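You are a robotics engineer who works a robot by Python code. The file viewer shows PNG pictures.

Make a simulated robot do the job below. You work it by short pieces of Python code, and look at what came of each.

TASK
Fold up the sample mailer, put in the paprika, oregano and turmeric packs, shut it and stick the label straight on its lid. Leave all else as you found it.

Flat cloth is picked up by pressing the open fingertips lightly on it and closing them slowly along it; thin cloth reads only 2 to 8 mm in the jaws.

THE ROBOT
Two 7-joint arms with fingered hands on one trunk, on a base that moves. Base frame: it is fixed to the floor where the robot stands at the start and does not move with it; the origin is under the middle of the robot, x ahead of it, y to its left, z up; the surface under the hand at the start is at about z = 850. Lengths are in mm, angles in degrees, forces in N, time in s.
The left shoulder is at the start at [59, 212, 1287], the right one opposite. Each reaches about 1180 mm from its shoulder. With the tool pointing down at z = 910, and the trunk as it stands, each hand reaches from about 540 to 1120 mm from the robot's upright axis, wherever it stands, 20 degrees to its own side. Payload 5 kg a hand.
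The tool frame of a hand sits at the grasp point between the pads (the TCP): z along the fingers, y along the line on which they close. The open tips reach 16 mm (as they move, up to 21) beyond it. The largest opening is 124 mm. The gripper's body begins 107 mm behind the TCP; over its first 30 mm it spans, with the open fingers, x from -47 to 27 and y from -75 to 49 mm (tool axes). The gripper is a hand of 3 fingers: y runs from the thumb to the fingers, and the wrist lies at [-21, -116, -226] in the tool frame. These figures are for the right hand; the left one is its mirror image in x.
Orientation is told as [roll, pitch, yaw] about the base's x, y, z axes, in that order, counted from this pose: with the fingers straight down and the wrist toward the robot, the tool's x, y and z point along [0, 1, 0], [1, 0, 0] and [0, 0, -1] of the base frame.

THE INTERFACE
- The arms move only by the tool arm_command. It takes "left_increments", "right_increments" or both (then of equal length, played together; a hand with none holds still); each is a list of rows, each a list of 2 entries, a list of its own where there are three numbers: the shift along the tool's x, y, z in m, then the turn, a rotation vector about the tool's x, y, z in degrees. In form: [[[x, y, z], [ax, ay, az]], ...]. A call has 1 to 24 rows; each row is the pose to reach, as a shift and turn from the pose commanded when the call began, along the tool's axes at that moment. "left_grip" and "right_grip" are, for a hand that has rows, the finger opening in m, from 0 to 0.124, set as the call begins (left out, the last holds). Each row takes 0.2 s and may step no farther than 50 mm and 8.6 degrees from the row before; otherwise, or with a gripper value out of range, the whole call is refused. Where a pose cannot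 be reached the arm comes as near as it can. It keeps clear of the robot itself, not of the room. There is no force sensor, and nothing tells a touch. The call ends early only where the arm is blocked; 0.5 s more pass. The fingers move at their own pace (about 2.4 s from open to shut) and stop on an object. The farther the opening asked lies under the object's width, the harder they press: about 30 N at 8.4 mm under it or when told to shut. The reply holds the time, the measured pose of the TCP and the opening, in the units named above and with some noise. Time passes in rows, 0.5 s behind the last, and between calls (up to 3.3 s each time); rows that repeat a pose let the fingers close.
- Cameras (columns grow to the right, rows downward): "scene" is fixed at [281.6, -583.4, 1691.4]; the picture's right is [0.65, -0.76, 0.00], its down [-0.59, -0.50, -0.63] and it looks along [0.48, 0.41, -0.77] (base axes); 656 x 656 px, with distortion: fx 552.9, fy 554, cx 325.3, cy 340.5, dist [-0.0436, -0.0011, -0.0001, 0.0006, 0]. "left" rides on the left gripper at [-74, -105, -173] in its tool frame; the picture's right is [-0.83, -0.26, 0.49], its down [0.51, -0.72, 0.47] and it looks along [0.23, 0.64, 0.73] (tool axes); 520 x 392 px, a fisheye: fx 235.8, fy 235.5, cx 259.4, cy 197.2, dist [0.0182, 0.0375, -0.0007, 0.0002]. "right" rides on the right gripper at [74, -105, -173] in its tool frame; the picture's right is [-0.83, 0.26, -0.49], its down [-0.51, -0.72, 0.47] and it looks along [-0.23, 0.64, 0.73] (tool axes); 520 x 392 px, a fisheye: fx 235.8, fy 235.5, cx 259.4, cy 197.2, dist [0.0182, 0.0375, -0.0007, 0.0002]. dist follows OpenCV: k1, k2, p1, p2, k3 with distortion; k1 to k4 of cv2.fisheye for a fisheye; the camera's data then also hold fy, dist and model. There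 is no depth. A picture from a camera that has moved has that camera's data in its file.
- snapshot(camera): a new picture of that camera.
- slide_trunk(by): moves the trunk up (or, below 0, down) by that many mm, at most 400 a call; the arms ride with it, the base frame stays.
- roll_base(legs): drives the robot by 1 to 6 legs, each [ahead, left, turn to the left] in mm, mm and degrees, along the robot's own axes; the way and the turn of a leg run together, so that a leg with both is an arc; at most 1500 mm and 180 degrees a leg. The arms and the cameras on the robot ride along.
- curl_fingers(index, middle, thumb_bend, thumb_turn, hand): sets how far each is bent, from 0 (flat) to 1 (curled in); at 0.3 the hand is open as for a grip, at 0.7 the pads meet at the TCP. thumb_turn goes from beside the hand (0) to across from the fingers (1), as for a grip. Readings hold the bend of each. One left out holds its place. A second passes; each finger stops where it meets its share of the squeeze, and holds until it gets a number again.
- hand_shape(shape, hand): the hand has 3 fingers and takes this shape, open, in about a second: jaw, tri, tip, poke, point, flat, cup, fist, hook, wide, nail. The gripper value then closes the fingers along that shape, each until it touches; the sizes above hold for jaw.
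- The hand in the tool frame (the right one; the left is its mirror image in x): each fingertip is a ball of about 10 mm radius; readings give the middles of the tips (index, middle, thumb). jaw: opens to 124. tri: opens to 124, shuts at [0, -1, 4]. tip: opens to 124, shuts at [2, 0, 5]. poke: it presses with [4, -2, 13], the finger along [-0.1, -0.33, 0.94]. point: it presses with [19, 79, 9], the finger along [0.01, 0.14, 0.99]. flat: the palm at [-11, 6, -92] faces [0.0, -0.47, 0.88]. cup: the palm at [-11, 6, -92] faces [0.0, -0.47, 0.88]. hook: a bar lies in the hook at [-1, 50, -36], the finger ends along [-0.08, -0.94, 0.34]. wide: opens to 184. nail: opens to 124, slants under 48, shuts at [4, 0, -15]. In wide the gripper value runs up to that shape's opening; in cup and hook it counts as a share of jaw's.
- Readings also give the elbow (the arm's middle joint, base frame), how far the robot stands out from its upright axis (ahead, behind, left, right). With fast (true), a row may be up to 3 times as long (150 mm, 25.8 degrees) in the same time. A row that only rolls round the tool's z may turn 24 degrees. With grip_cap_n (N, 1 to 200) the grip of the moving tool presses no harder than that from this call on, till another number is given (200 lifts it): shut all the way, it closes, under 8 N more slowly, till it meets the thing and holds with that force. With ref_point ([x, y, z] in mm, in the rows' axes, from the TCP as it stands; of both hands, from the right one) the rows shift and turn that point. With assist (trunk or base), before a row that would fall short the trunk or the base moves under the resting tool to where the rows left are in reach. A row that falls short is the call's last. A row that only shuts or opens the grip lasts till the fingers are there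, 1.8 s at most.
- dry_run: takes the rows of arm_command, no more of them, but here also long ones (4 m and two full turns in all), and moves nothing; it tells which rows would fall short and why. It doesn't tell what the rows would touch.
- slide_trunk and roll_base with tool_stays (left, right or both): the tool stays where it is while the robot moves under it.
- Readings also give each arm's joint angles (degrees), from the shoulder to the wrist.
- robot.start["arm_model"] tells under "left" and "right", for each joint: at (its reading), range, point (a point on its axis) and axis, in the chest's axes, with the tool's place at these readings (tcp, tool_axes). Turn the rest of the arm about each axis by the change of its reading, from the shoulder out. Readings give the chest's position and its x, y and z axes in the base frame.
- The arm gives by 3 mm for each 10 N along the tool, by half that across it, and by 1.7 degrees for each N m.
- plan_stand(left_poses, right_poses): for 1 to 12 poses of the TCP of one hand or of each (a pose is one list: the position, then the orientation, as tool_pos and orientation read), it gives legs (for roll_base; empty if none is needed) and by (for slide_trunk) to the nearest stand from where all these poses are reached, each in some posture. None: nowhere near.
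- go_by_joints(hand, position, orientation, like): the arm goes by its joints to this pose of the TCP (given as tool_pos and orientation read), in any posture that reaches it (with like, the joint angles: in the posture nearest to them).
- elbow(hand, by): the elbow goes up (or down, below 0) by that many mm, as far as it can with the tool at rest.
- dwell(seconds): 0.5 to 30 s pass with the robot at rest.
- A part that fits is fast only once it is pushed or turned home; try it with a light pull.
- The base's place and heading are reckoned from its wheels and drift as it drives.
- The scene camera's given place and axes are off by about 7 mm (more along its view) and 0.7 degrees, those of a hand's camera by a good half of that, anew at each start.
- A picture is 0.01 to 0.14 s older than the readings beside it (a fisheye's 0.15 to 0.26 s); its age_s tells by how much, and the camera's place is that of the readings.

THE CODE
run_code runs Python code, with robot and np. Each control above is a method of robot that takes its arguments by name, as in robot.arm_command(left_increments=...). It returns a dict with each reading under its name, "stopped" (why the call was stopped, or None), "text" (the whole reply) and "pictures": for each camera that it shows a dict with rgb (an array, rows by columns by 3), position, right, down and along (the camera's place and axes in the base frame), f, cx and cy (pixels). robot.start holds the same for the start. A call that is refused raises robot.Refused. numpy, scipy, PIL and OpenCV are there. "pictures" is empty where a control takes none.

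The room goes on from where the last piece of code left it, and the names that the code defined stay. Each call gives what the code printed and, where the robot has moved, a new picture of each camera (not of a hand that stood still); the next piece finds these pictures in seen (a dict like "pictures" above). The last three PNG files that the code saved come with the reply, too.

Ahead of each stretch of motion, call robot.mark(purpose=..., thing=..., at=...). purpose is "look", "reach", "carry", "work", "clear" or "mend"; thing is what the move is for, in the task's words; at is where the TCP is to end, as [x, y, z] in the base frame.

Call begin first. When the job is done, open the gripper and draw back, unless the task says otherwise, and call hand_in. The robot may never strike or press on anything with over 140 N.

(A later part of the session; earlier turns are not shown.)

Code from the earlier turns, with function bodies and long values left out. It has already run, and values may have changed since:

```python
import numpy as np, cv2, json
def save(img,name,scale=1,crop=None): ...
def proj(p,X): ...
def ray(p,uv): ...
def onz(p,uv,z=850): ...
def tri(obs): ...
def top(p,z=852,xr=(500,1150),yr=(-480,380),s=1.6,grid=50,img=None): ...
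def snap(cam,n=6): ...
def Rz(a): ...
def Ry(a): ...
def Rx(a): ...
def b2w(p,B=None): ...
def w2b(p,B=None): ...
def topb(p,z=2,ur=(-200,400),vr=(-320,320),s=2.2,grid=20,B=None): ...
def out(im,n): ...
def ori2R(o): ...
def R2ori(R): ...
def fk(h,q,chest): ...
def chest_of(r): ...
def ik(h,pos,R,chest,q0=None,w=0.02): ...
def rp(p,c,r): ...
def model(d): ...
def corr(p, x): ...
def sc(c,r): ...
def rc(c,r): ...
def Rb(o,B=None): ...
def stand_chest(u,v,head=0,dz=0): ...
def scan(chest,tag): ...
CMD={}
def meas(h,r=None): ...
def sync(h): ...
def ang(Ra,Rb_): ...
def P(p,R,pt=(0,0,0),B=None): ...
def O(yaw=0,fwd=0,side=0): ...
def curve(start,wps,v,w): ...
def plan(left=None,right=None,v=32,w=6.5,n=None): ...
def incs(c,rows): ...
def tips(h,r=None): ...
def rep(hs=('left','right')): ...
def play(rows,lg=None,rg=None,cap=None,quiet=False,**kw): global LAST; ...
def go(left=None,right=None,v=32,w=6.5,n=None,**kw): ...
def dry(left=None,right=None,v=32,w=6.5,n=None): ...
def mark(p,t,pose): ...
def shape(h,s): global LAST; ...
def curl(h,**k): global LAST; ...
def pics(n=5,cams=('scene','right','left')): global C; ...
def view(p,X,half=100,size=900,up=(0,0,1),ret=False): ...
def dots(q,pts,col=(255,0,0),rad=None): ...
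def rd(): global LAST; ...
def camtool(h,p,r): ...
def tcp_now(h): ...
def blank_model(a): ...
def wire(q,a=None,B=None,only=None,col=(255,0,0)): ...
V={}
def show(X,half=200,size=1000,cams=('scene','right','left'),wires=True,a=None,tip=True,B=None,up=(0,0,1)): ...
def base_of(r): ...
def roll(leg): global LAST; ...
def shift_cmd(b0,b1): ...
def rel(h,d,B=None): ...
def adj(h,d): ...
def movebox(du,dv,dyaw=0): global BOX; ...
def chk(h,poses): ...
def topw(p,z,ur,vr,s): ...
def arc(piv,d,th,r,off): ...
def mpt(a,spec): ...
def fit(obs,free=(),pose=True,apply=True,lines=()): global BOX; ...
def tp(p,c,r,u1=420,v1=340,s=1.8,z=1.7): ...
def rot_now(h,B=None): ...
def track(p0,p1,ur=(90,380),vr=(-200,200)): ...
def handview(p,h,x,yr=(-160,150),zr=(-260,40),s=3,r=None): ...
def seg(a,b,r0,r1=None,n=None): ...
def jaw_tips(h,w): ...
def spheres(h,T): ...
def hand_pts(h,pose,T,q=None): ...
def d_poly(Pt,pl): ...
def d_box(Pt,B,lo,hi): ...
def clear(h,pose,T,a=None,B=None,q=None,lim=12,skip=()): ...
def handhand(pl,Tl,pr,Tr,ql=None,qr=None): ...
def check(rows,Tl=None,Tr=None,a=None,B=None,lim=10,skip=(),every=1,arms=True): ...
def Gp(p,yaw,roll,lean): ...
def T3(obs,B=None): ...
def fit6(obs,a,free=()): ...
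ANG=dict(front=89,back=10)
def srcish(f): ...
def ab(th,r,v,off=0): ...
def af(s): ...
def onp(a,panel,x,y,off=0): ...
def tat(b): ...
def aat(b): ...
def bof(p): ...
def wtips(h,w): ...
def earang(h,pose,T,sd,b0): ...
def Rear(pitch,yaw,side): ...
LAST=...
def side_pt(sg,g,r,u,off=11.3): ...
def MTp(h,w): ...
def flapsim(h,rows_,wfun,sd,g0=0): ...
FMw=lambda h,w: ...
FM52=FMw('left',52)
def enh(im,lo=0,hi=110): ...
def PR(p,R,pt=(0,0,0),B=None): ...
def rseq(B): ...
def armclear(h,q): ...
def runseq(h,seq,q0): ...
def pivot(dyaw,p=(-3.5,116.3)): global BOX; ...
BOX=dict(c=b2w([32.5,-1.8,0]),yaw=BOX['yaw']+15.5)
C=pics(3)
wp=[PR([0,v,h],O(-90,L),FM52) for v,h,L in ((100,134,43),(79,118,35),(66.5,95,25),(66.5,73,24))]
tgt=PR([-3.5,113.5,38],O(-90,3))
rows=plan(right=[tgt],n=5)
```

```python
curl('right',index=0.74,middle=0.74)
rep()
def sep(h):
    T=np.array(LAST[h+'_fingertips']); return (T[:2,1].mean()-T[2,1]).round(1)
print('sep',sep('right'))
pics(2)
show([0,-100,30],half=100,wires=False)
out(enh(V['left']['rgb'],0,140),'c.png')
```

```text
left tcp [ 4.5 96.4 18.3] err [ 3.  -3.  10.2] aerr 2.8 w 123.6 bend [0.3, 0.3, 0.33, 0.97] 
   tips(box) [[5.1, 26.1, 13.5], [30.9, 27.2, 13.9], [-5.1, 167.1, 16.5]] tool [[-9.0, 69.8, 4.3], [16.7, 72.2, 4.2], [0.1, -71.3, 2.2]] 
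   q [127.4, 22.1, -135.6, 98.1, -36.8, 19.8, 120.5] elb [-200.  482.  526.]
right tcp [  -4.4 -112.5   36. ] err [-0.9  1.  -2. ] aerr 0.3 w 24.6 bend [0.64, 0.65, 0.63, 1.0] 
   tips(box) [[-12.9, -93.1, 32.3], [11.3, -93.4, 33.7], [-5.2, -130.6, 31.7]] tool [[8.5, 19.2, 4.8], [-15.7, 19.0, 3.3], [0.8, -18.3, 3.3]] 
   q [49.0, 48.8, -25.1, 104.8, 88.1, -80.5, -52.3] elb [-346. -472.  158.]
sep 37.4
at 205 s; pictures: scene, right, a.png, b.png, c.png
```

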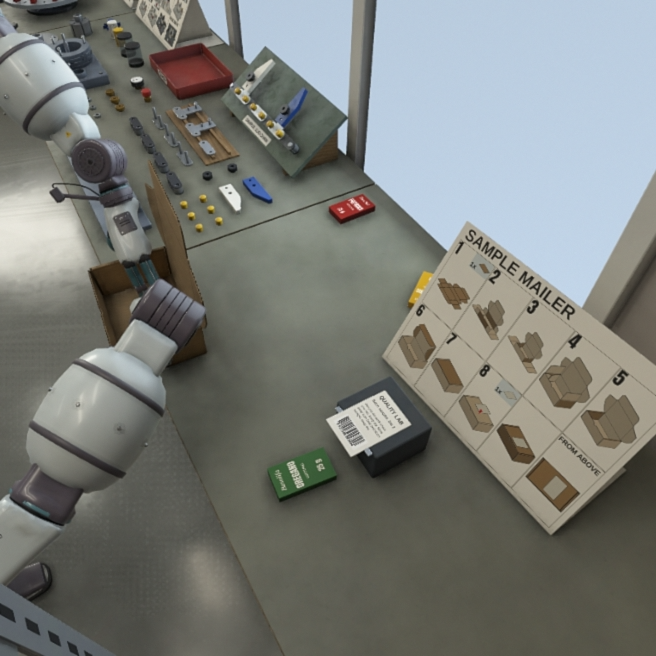

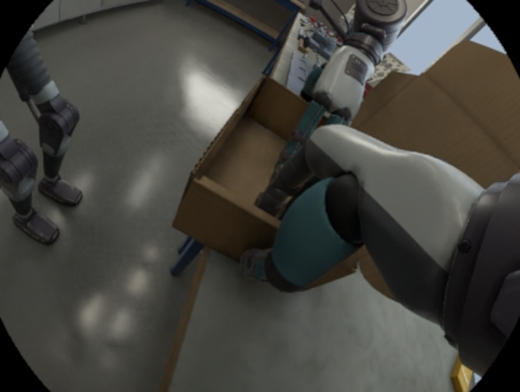

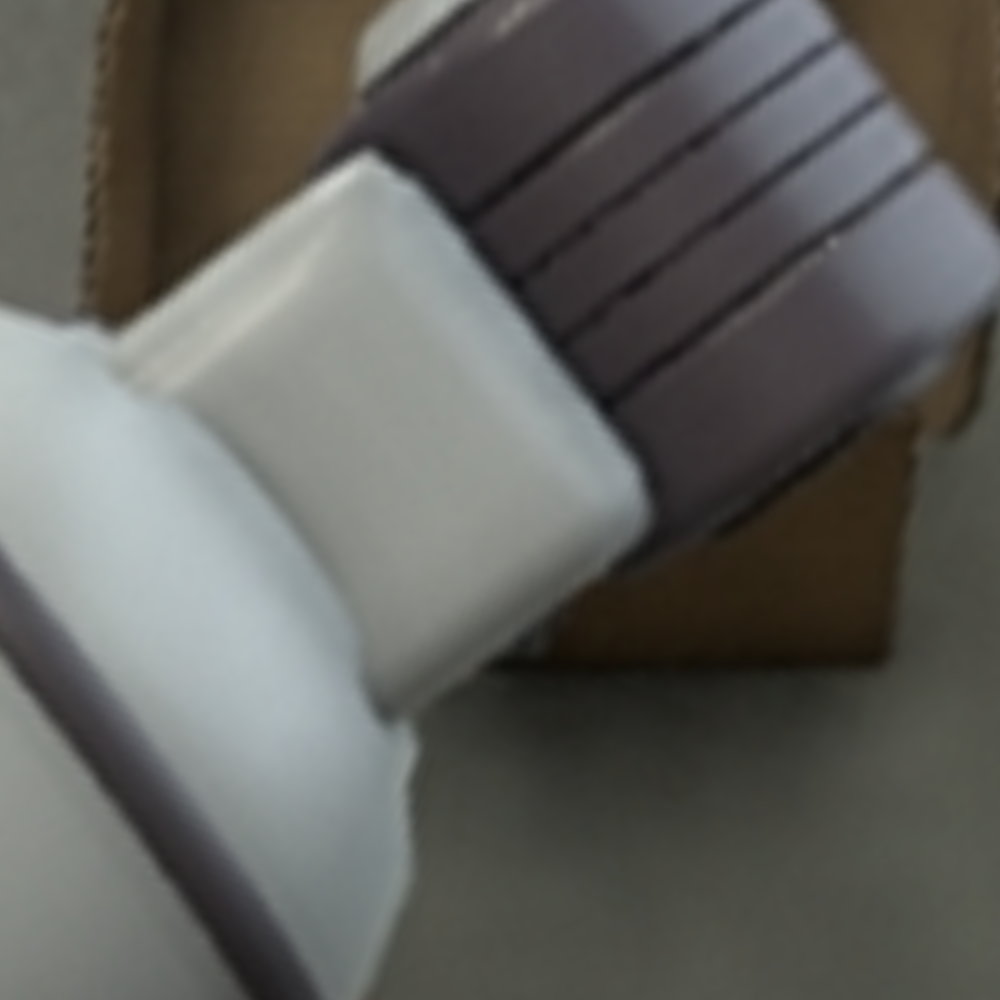

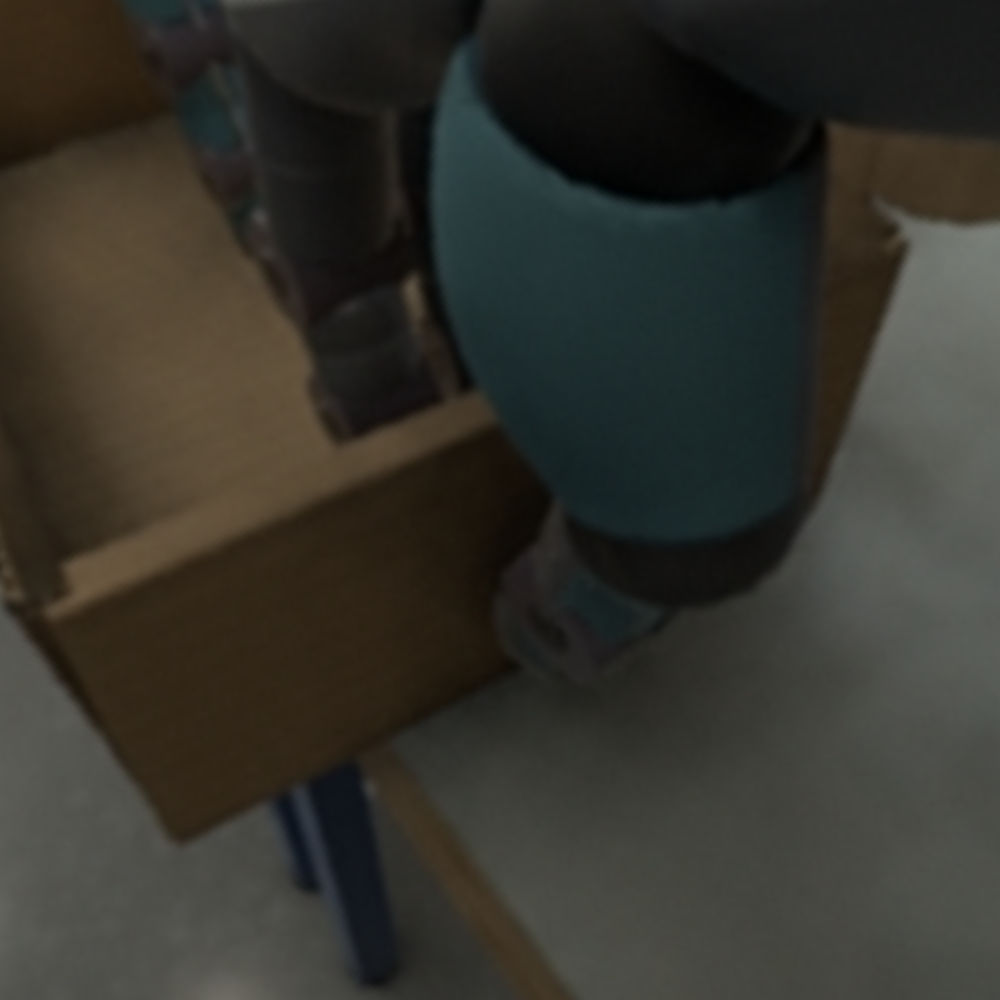

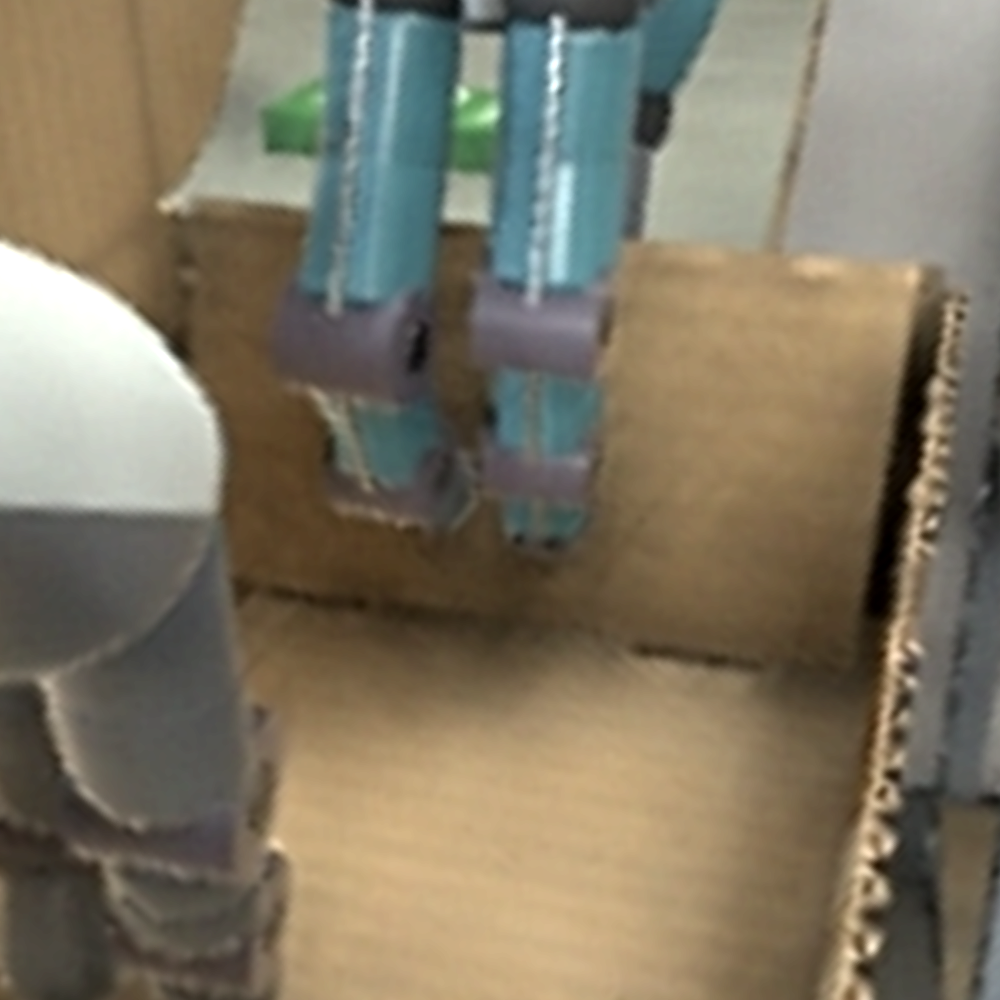

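```python
wp=[PR([-3.5,119,39],O(-90,9)),PR([-3.5,126,40.5],O(-90,12))]
rows=plan(right=wp,n=6)
mark('work','sample mailer (lock the right side wall)',wp[-1])
play(rows)
rep(['left']); print('sep',sep('right'))
pics(2)
show([0,-100,30],half=100,wires=False)
out(enh(V['left']['rgb'],0,140),'c.png')
```

```text
["right joints allow a turn about the tool's z of: [140.0, -140.0]"]
right tcp [  -4.7 -123.8   36.7] err [-1.2  2.2 -3.8] aerr 0.2 w 23.2 bend [0.63, 0.63, 0.63, 1.0] 
   tips(box) [[-14.2, -102.9, 35.2], [12.8, -103.2, 37.6], [-4.7, -138.6, 31.4]] tool [[9.5, 20.2, 5.8], [-17.5, 20.4, 3.3], [0.0, -15.5, 2.1]] 
   q [44.2, 49.2, -19.8, 102.6, 95.8, -77.6, -58.9] elb [-370. -477.  149.]
left tcp [ 3.5 96.3 19. ] err [ 2.  -3.2 10.9] aerr 2.6 w 123.6 bend [0.3, 0.3, 0.3, 0.97] 
   tips(box) [[3.9, 26.0, 14.0], [28.0, 27.8, 13.7], [-6.0, 167.0, 17.4]] tool [[-9.0, 69.8, 4.3], [15.1, 71.2, 4.8], [0.1, -71.3, 2.2]] 
   q [127.3, 22.2, -135.4, 98.1, -36.8, 20.1, 120.2] elb [-198.  484.  524.]
sep 35.8
at 207 s; pictures: scene, right, a.png, b.png, c.png
```

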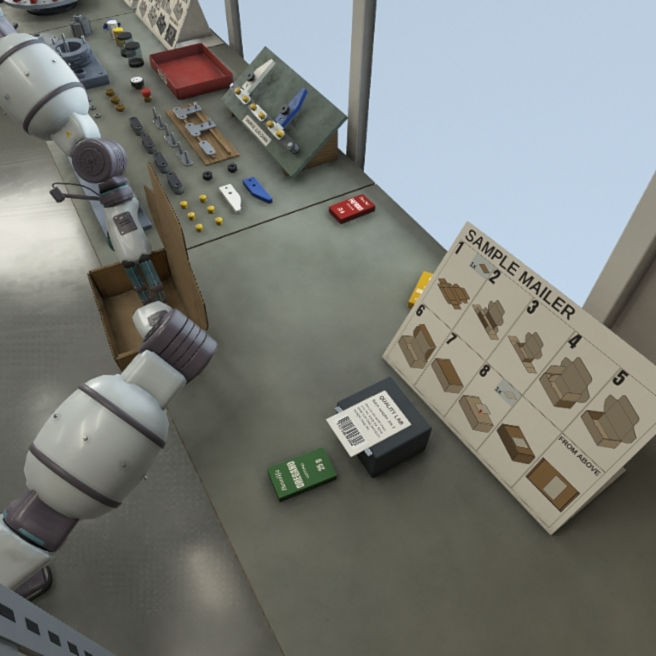

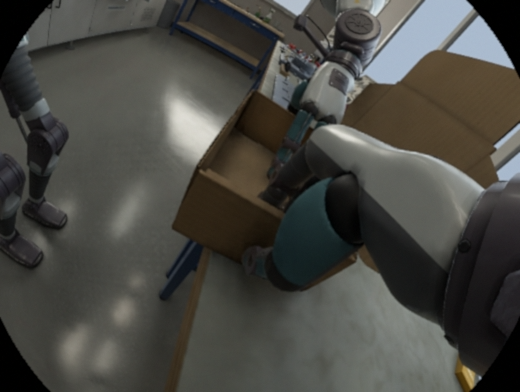

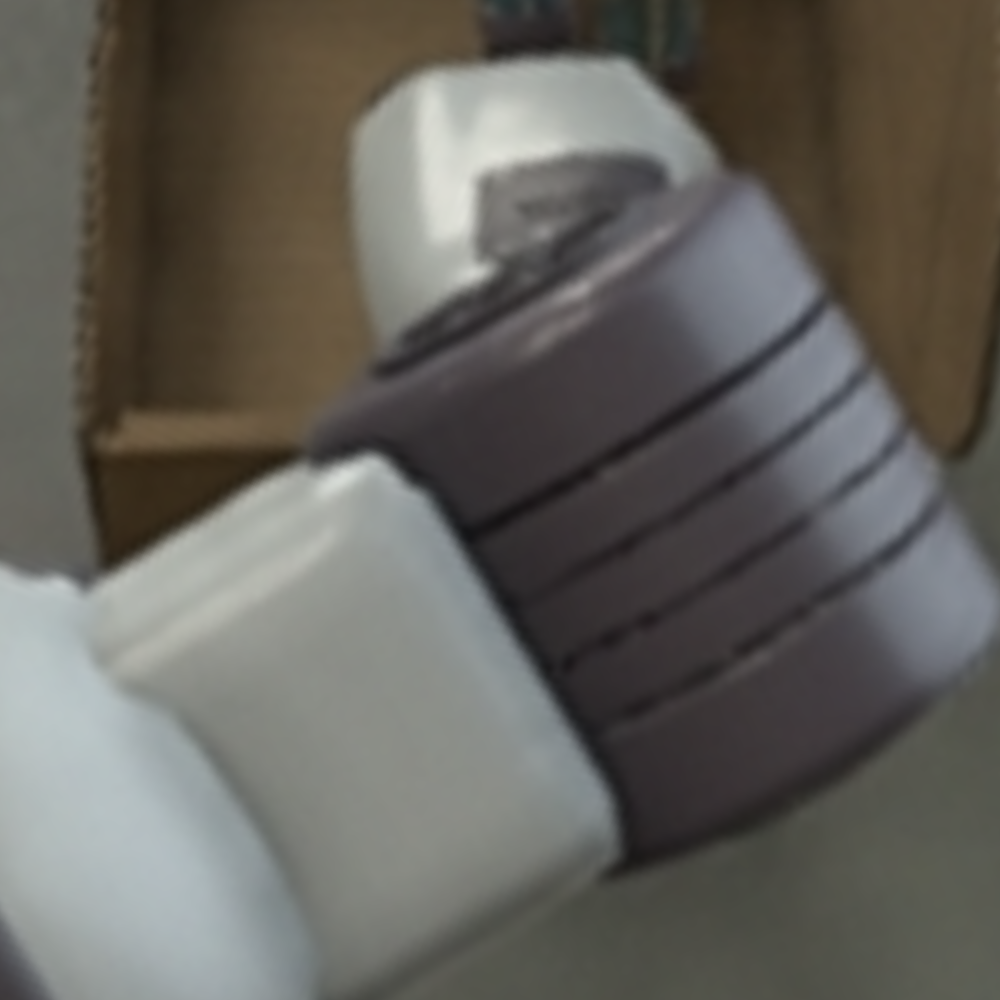

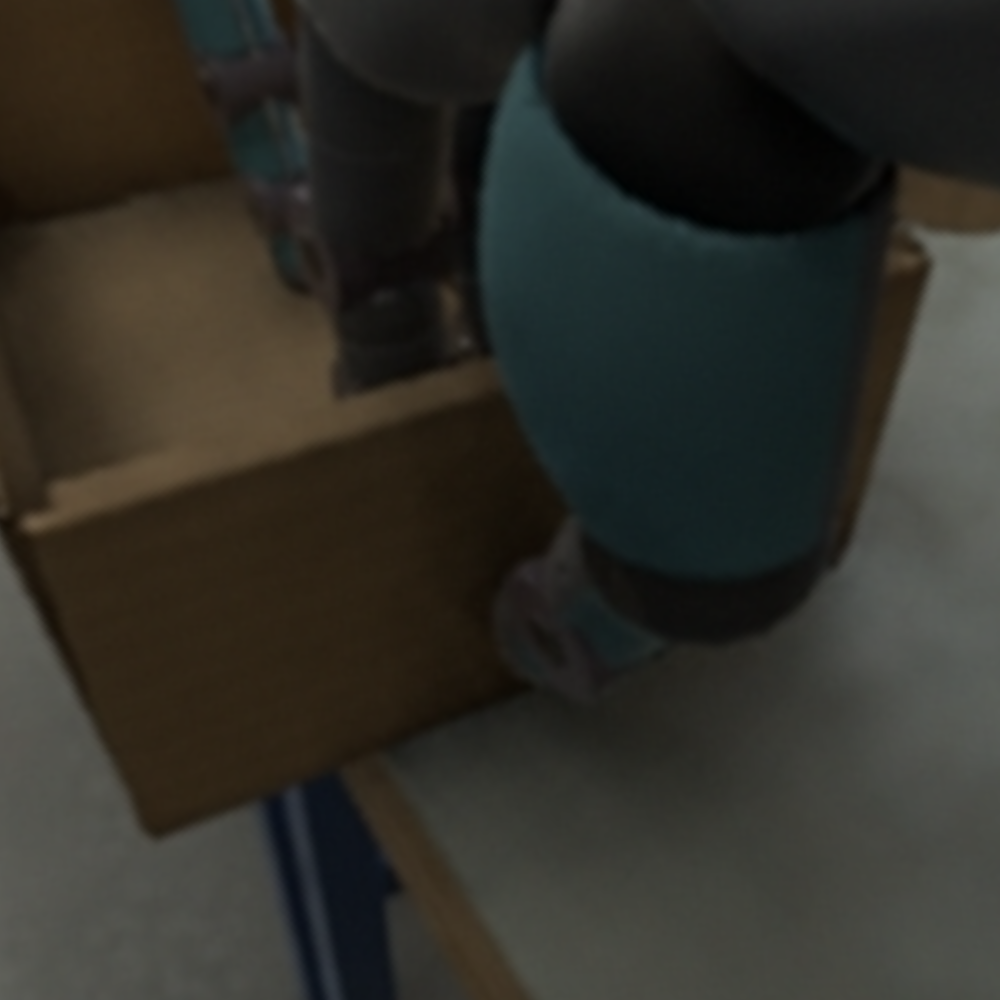

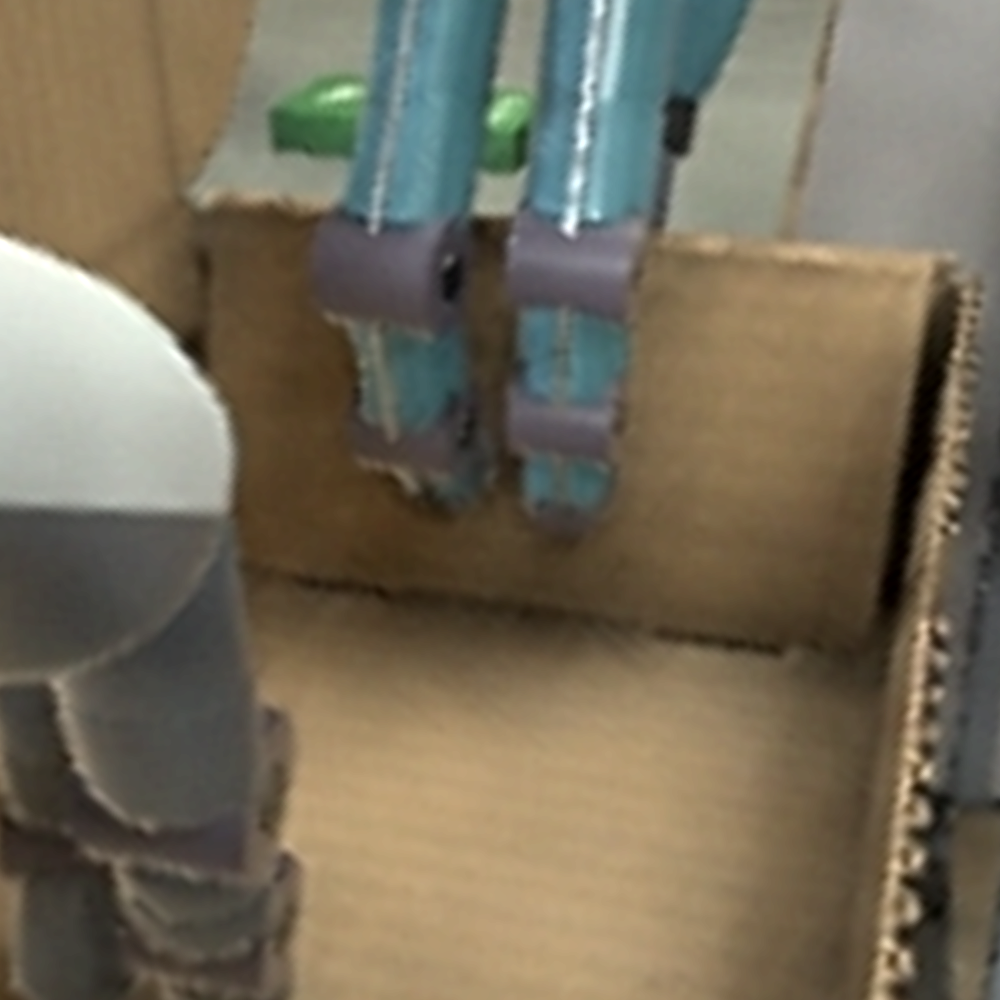

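```python
ANG.update(oR=90,sR=83,iR=83)
show([0,-30,40],half={'scene':170,'right':150,'left':150})
print({k:LAST[k] for k in LAST if k.startswith('right') })
```

```text
{'right_tool_pos': [558.0, 33.8, 887.7], 'right_orientation': [0.1, -11.9, 65.9], 'right_grip_width': 23.2, 'right_shape': 'fingers', 'right_bend': [0.63, 0.63, 0.63, 1.0], 'right_fingertips': [[9.5, 20.2, 5.8], [-17.5, 20.4, 3.3], [0.0, -15.5, 2.1]], 'right_joint angles': [44.2, 49.2, -19.8, 102.6, 95.8, -77.6, -58.9], 'right_elbow': [80.7, -140.0, 999.7], "right joints allow a turn about the tool's z of": [140.0, -140.0]}
at 207 s; pictures: a.png, b.png, c.png
```

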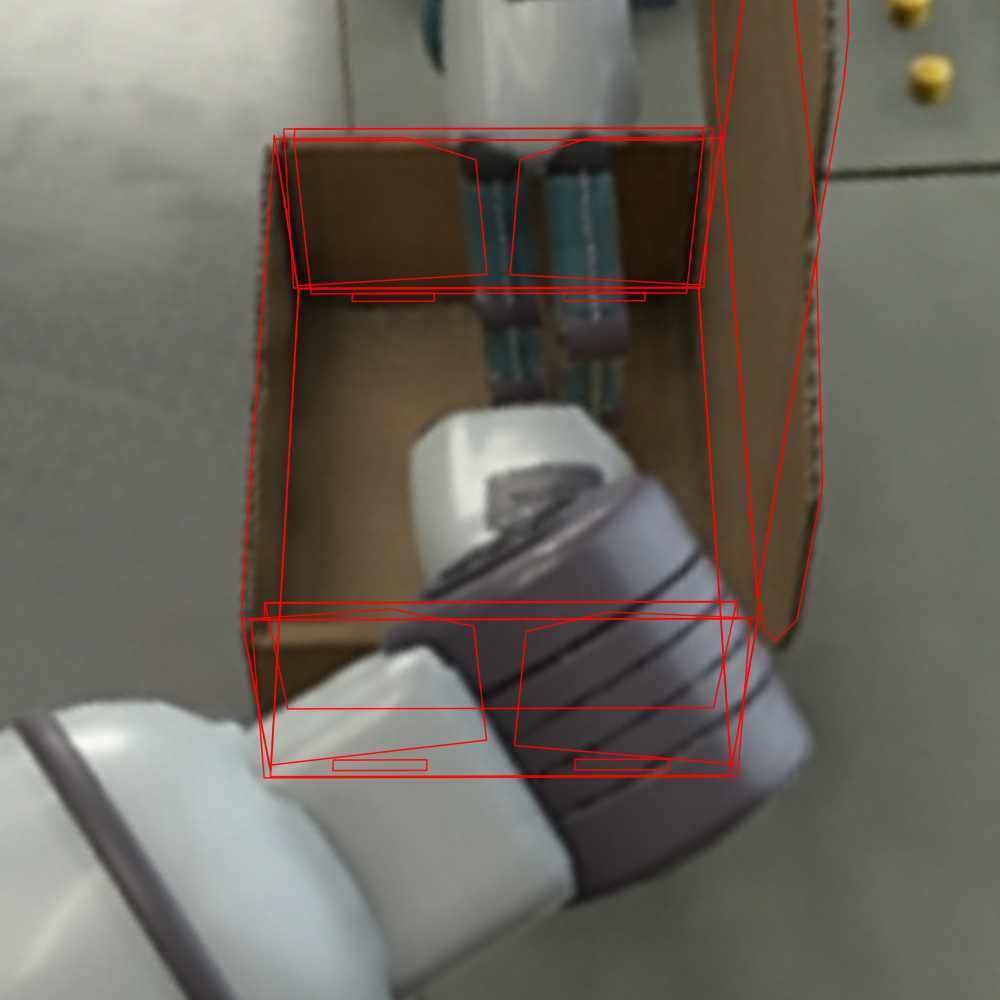

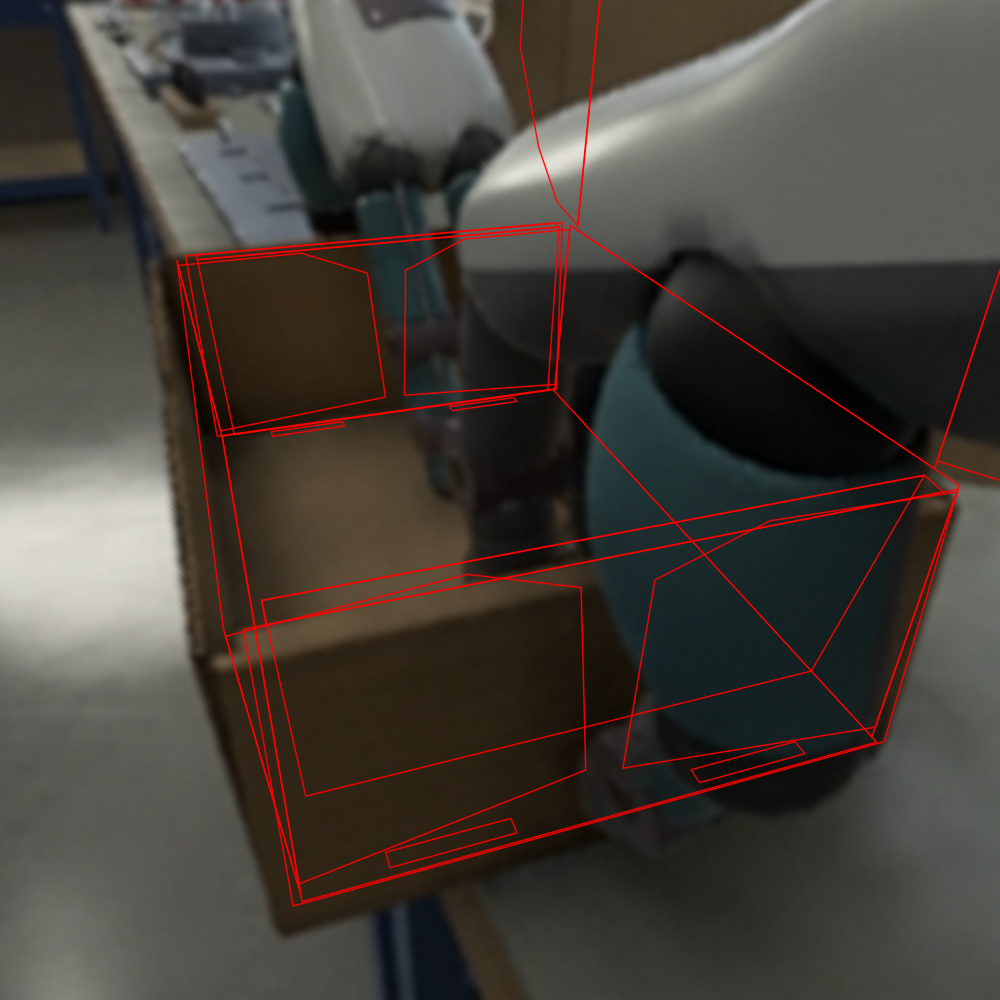

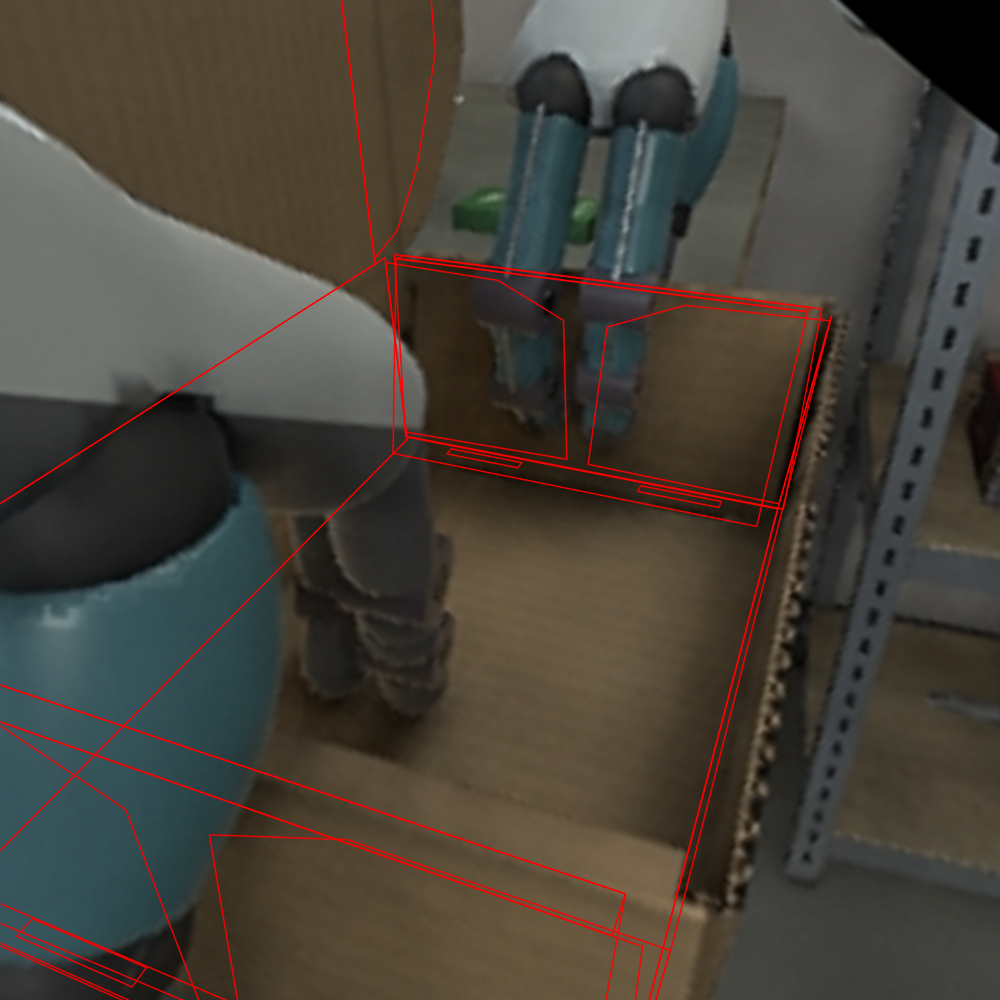

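```python
B_old=dict(BOX)
fit([(V['scene'],(272,147),('front',2)),(V['scene'],(243,647),('oR',2)),(V['right'],(283,936),('oR',3)),(V['right'],(212,668),('oR',2)),(V['right'],(955,503),('oR',1)),(V['left'],(838,300),('oR',2)),(V['left'],(722,908),('oL',1))],free=('oR',),apply=False)
# tab line in left view
for px in ((643,509),(716,521),(462,472)):
    print(w2b(onz(V['left'],px,851+2.5)).round(1))
print(blank_model(ANG)['slotRa'].round(1))
print({k:v.round(1).tolist() for k,v in blank_model(ANG).items() if k in('oR','sR','iR')})
show([0,-112,15],half={'left':70},cams=('left',),wires=False)
out(enh(V['left']['rgb'],0,120),'a.png')
```

```text
move [-4.5 -7.1  0.3] {'oR': np.float64(89.4)} res [4.8 3.  1.1 2.1 2.8 0.8 3.6] []
[-30.  -98.4   2.5]
[ -56.6 -100.2    2.5]
[ 42.7 -98.6   2.5]
[[  24.5 -112.     1.2]
 [  55.5 -112.     1.2]
 [  55.5 -116.5    1.2]
 [  24.5 -116.5    1.2]]
{'oR': [[78.0, -119.5, 1.2], [78.0, -119.5, 79.2], [-78.0, -119.5, 79.2], [-78.0, -119.5, 1.2]], 'sR': [[74.0, -119.5, 79.2], [74.0, -113.0, 80.0], [-74.0, -113.0, 80.0], [-74.0, -119.5, 79.2]], 'iR': [[74.0, -113.0, 80.0], [71.0, -94.9, 7.2], [-71.0, -94.9, 7.2], [-74.0, -113.0, 80.0]]}
at 207 s; pictures: a.png
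```

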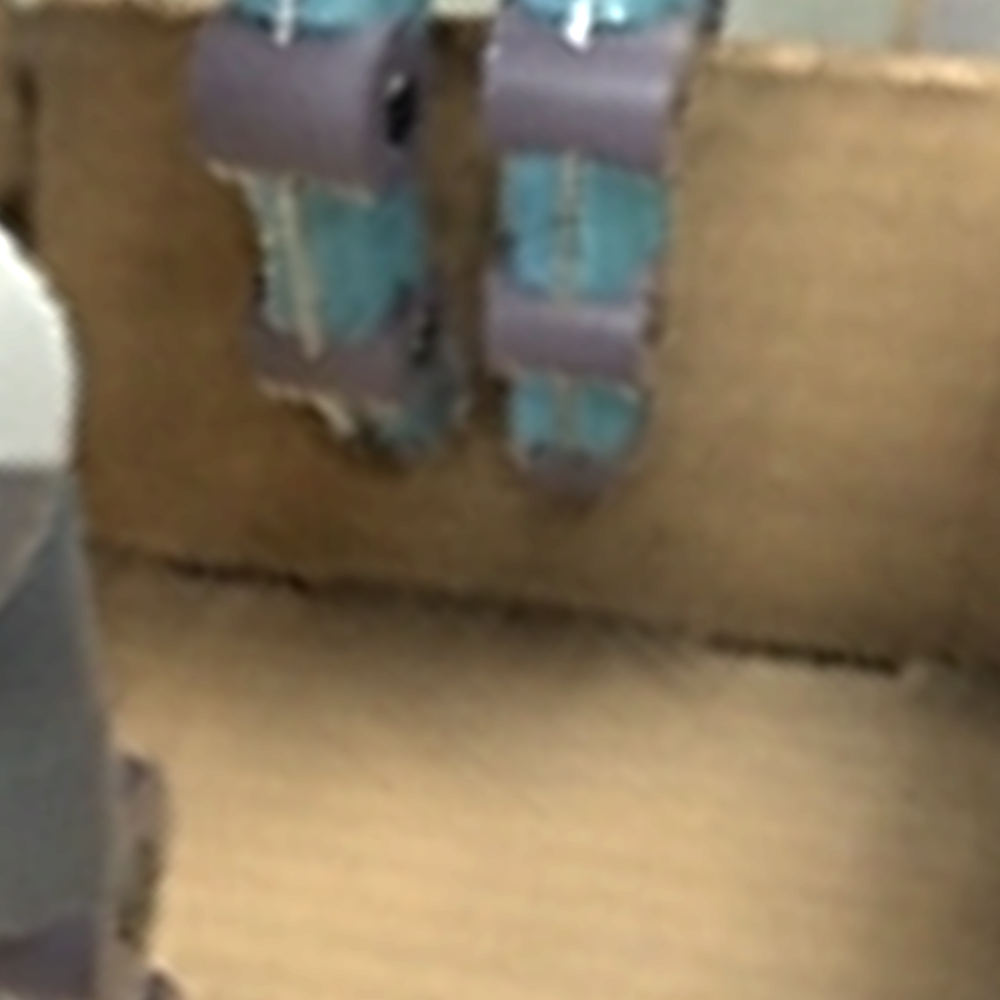

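```python
movebox(-1.5,-7.5,0)
pl=(CMD['left'][0]+np.array([0,0,-7.]),CMD['left'][1])
tg=PR([-2,128,43],O(-90,14))
r2=plan(right=[tg],n=6)['right']
mid=((CMD['left'][0]+pl[0])/2,pl[1])
rows={'left':[mid]+[pl]*7,'right':[CMD['right']]*2+r2}
mark('work','sample mailer (lock the right side wall)',tg)
play(rows,cap=200)
print('sep',sep('right'))
pics(2)
show([0,-30,40],half={'scene':170,'right':150,'left':150})
```

```text
["left joints allow a turn about the tool's z of: [330.0, -10.0]", "right joints allow a turn about the tool's z of: [140.0, -130.0]"]
left tcp [  5.2 104.1  16.2] err [ 2.2 -2.8 15.1] aerr 4.1 w 123.8 bend [0.3, 0.29, 0.3, 0.97] 
   tips(box) [[5.5, 33.7, 13.0], [30.5, 33.0, 13.9], [-3.9, 174.8, 12.8]] tool [[-9.0, 69.8, 4.3], [15.7, 73.8, 3.8], [0.1, -71.3, 2.2]] 
   q [126.0, 23.3, -134.2, 97.8, -36.9, 20.1, 118.7] elb [-199.  502.  514.]
right tcp [  -3.3 -123.6   41.1] err [-1.3  4.4 -1.9] aerr 0.2 w 20.0 bend [0.63, 0.63, 0.64, 1.0] 
   tips(box) [[-12.9, -102.7, 40.4], [14.1, -103.0, 42.8], [-4.8, -137.0, 37.2]] tool [[9.5, 20.2, 5.8], [-17.5, 20.4, 3.3], [1.5, -13.9, 0.6]] 
   q [43.2, 49.5, -18.3, 101.8, 98.3, -77.7, -60.9] elb [-374. -476.  151.]
sep 34.2
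at 209 s; pictures: scene, right, a.png, b.png, c.png
```

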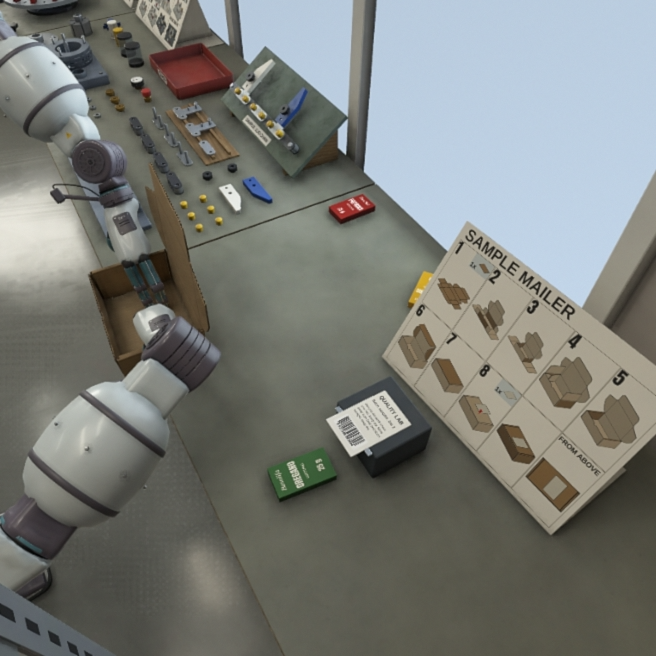

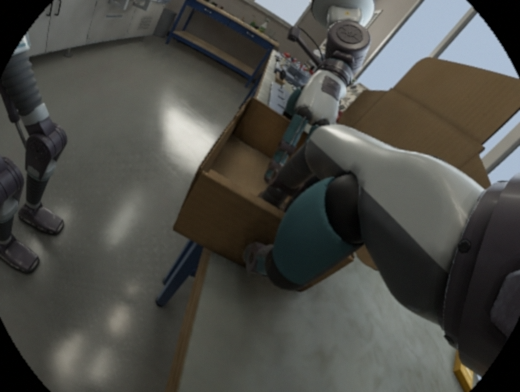

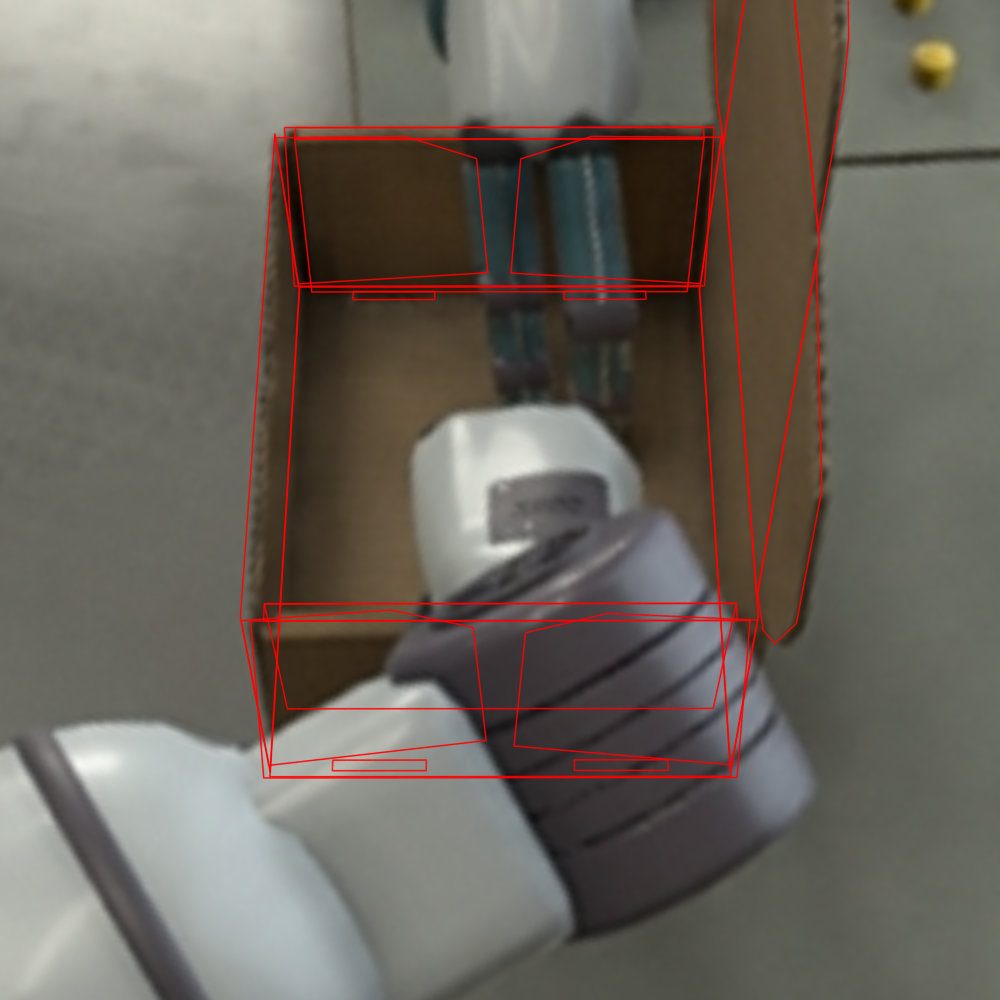

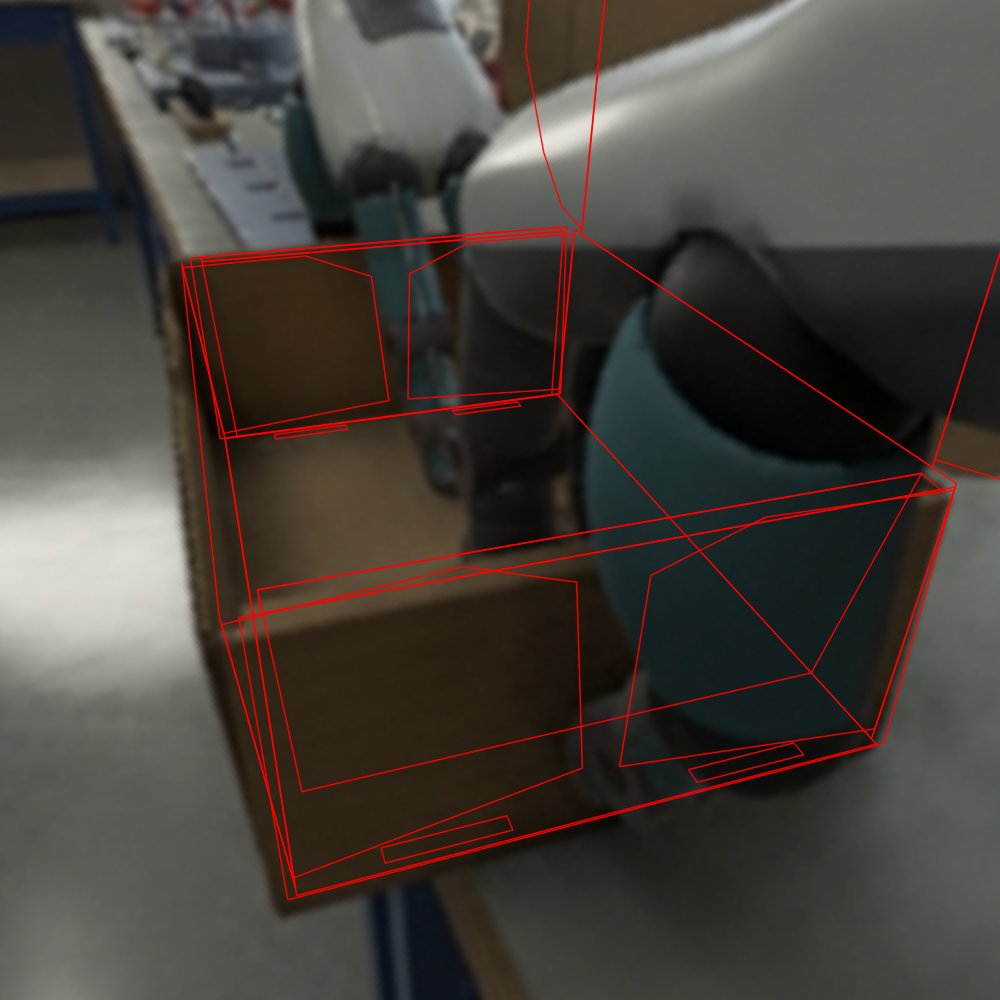

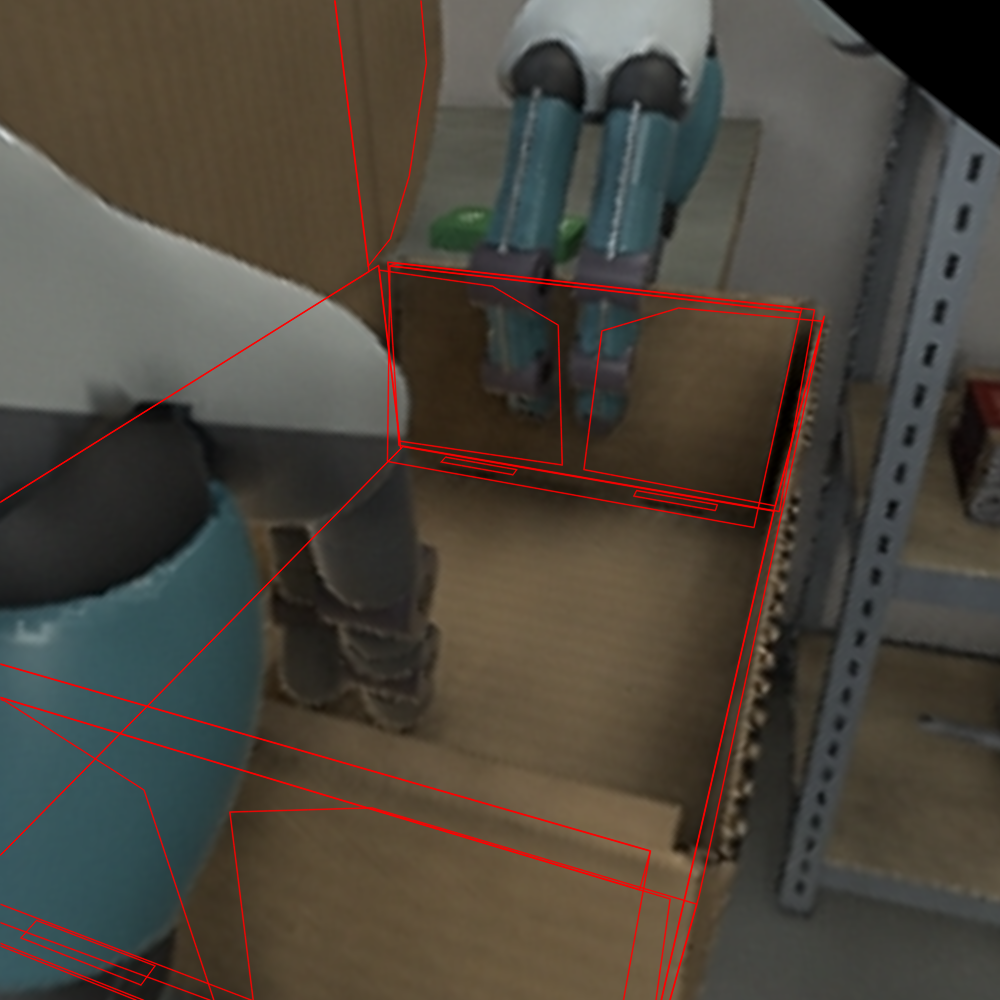

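```python
pics(8)
B_mid=dict(BOX)
movebox(2,-5,0)
show([-30,-108,35],half={'left':75},cams=('left',),wires=False)
VL1=dict(V['left'])
out(enh(V['left']['rgb'],0,130),'a.png')
q=dict(V['left']); q['rgb']=enh(q['rgb'],0,130); out(wire(q,None,None),'b.png')
V['scene']=view(C['scene'],b2w([0,0,40]),170,1000)
q=dict(V['scene']); q['rgb']=enh(q['rgb'],0,130); out(wire(q,None,None),'c.png')
```

```text
at 209 s; pictures: a.png, b.png, c.png
```

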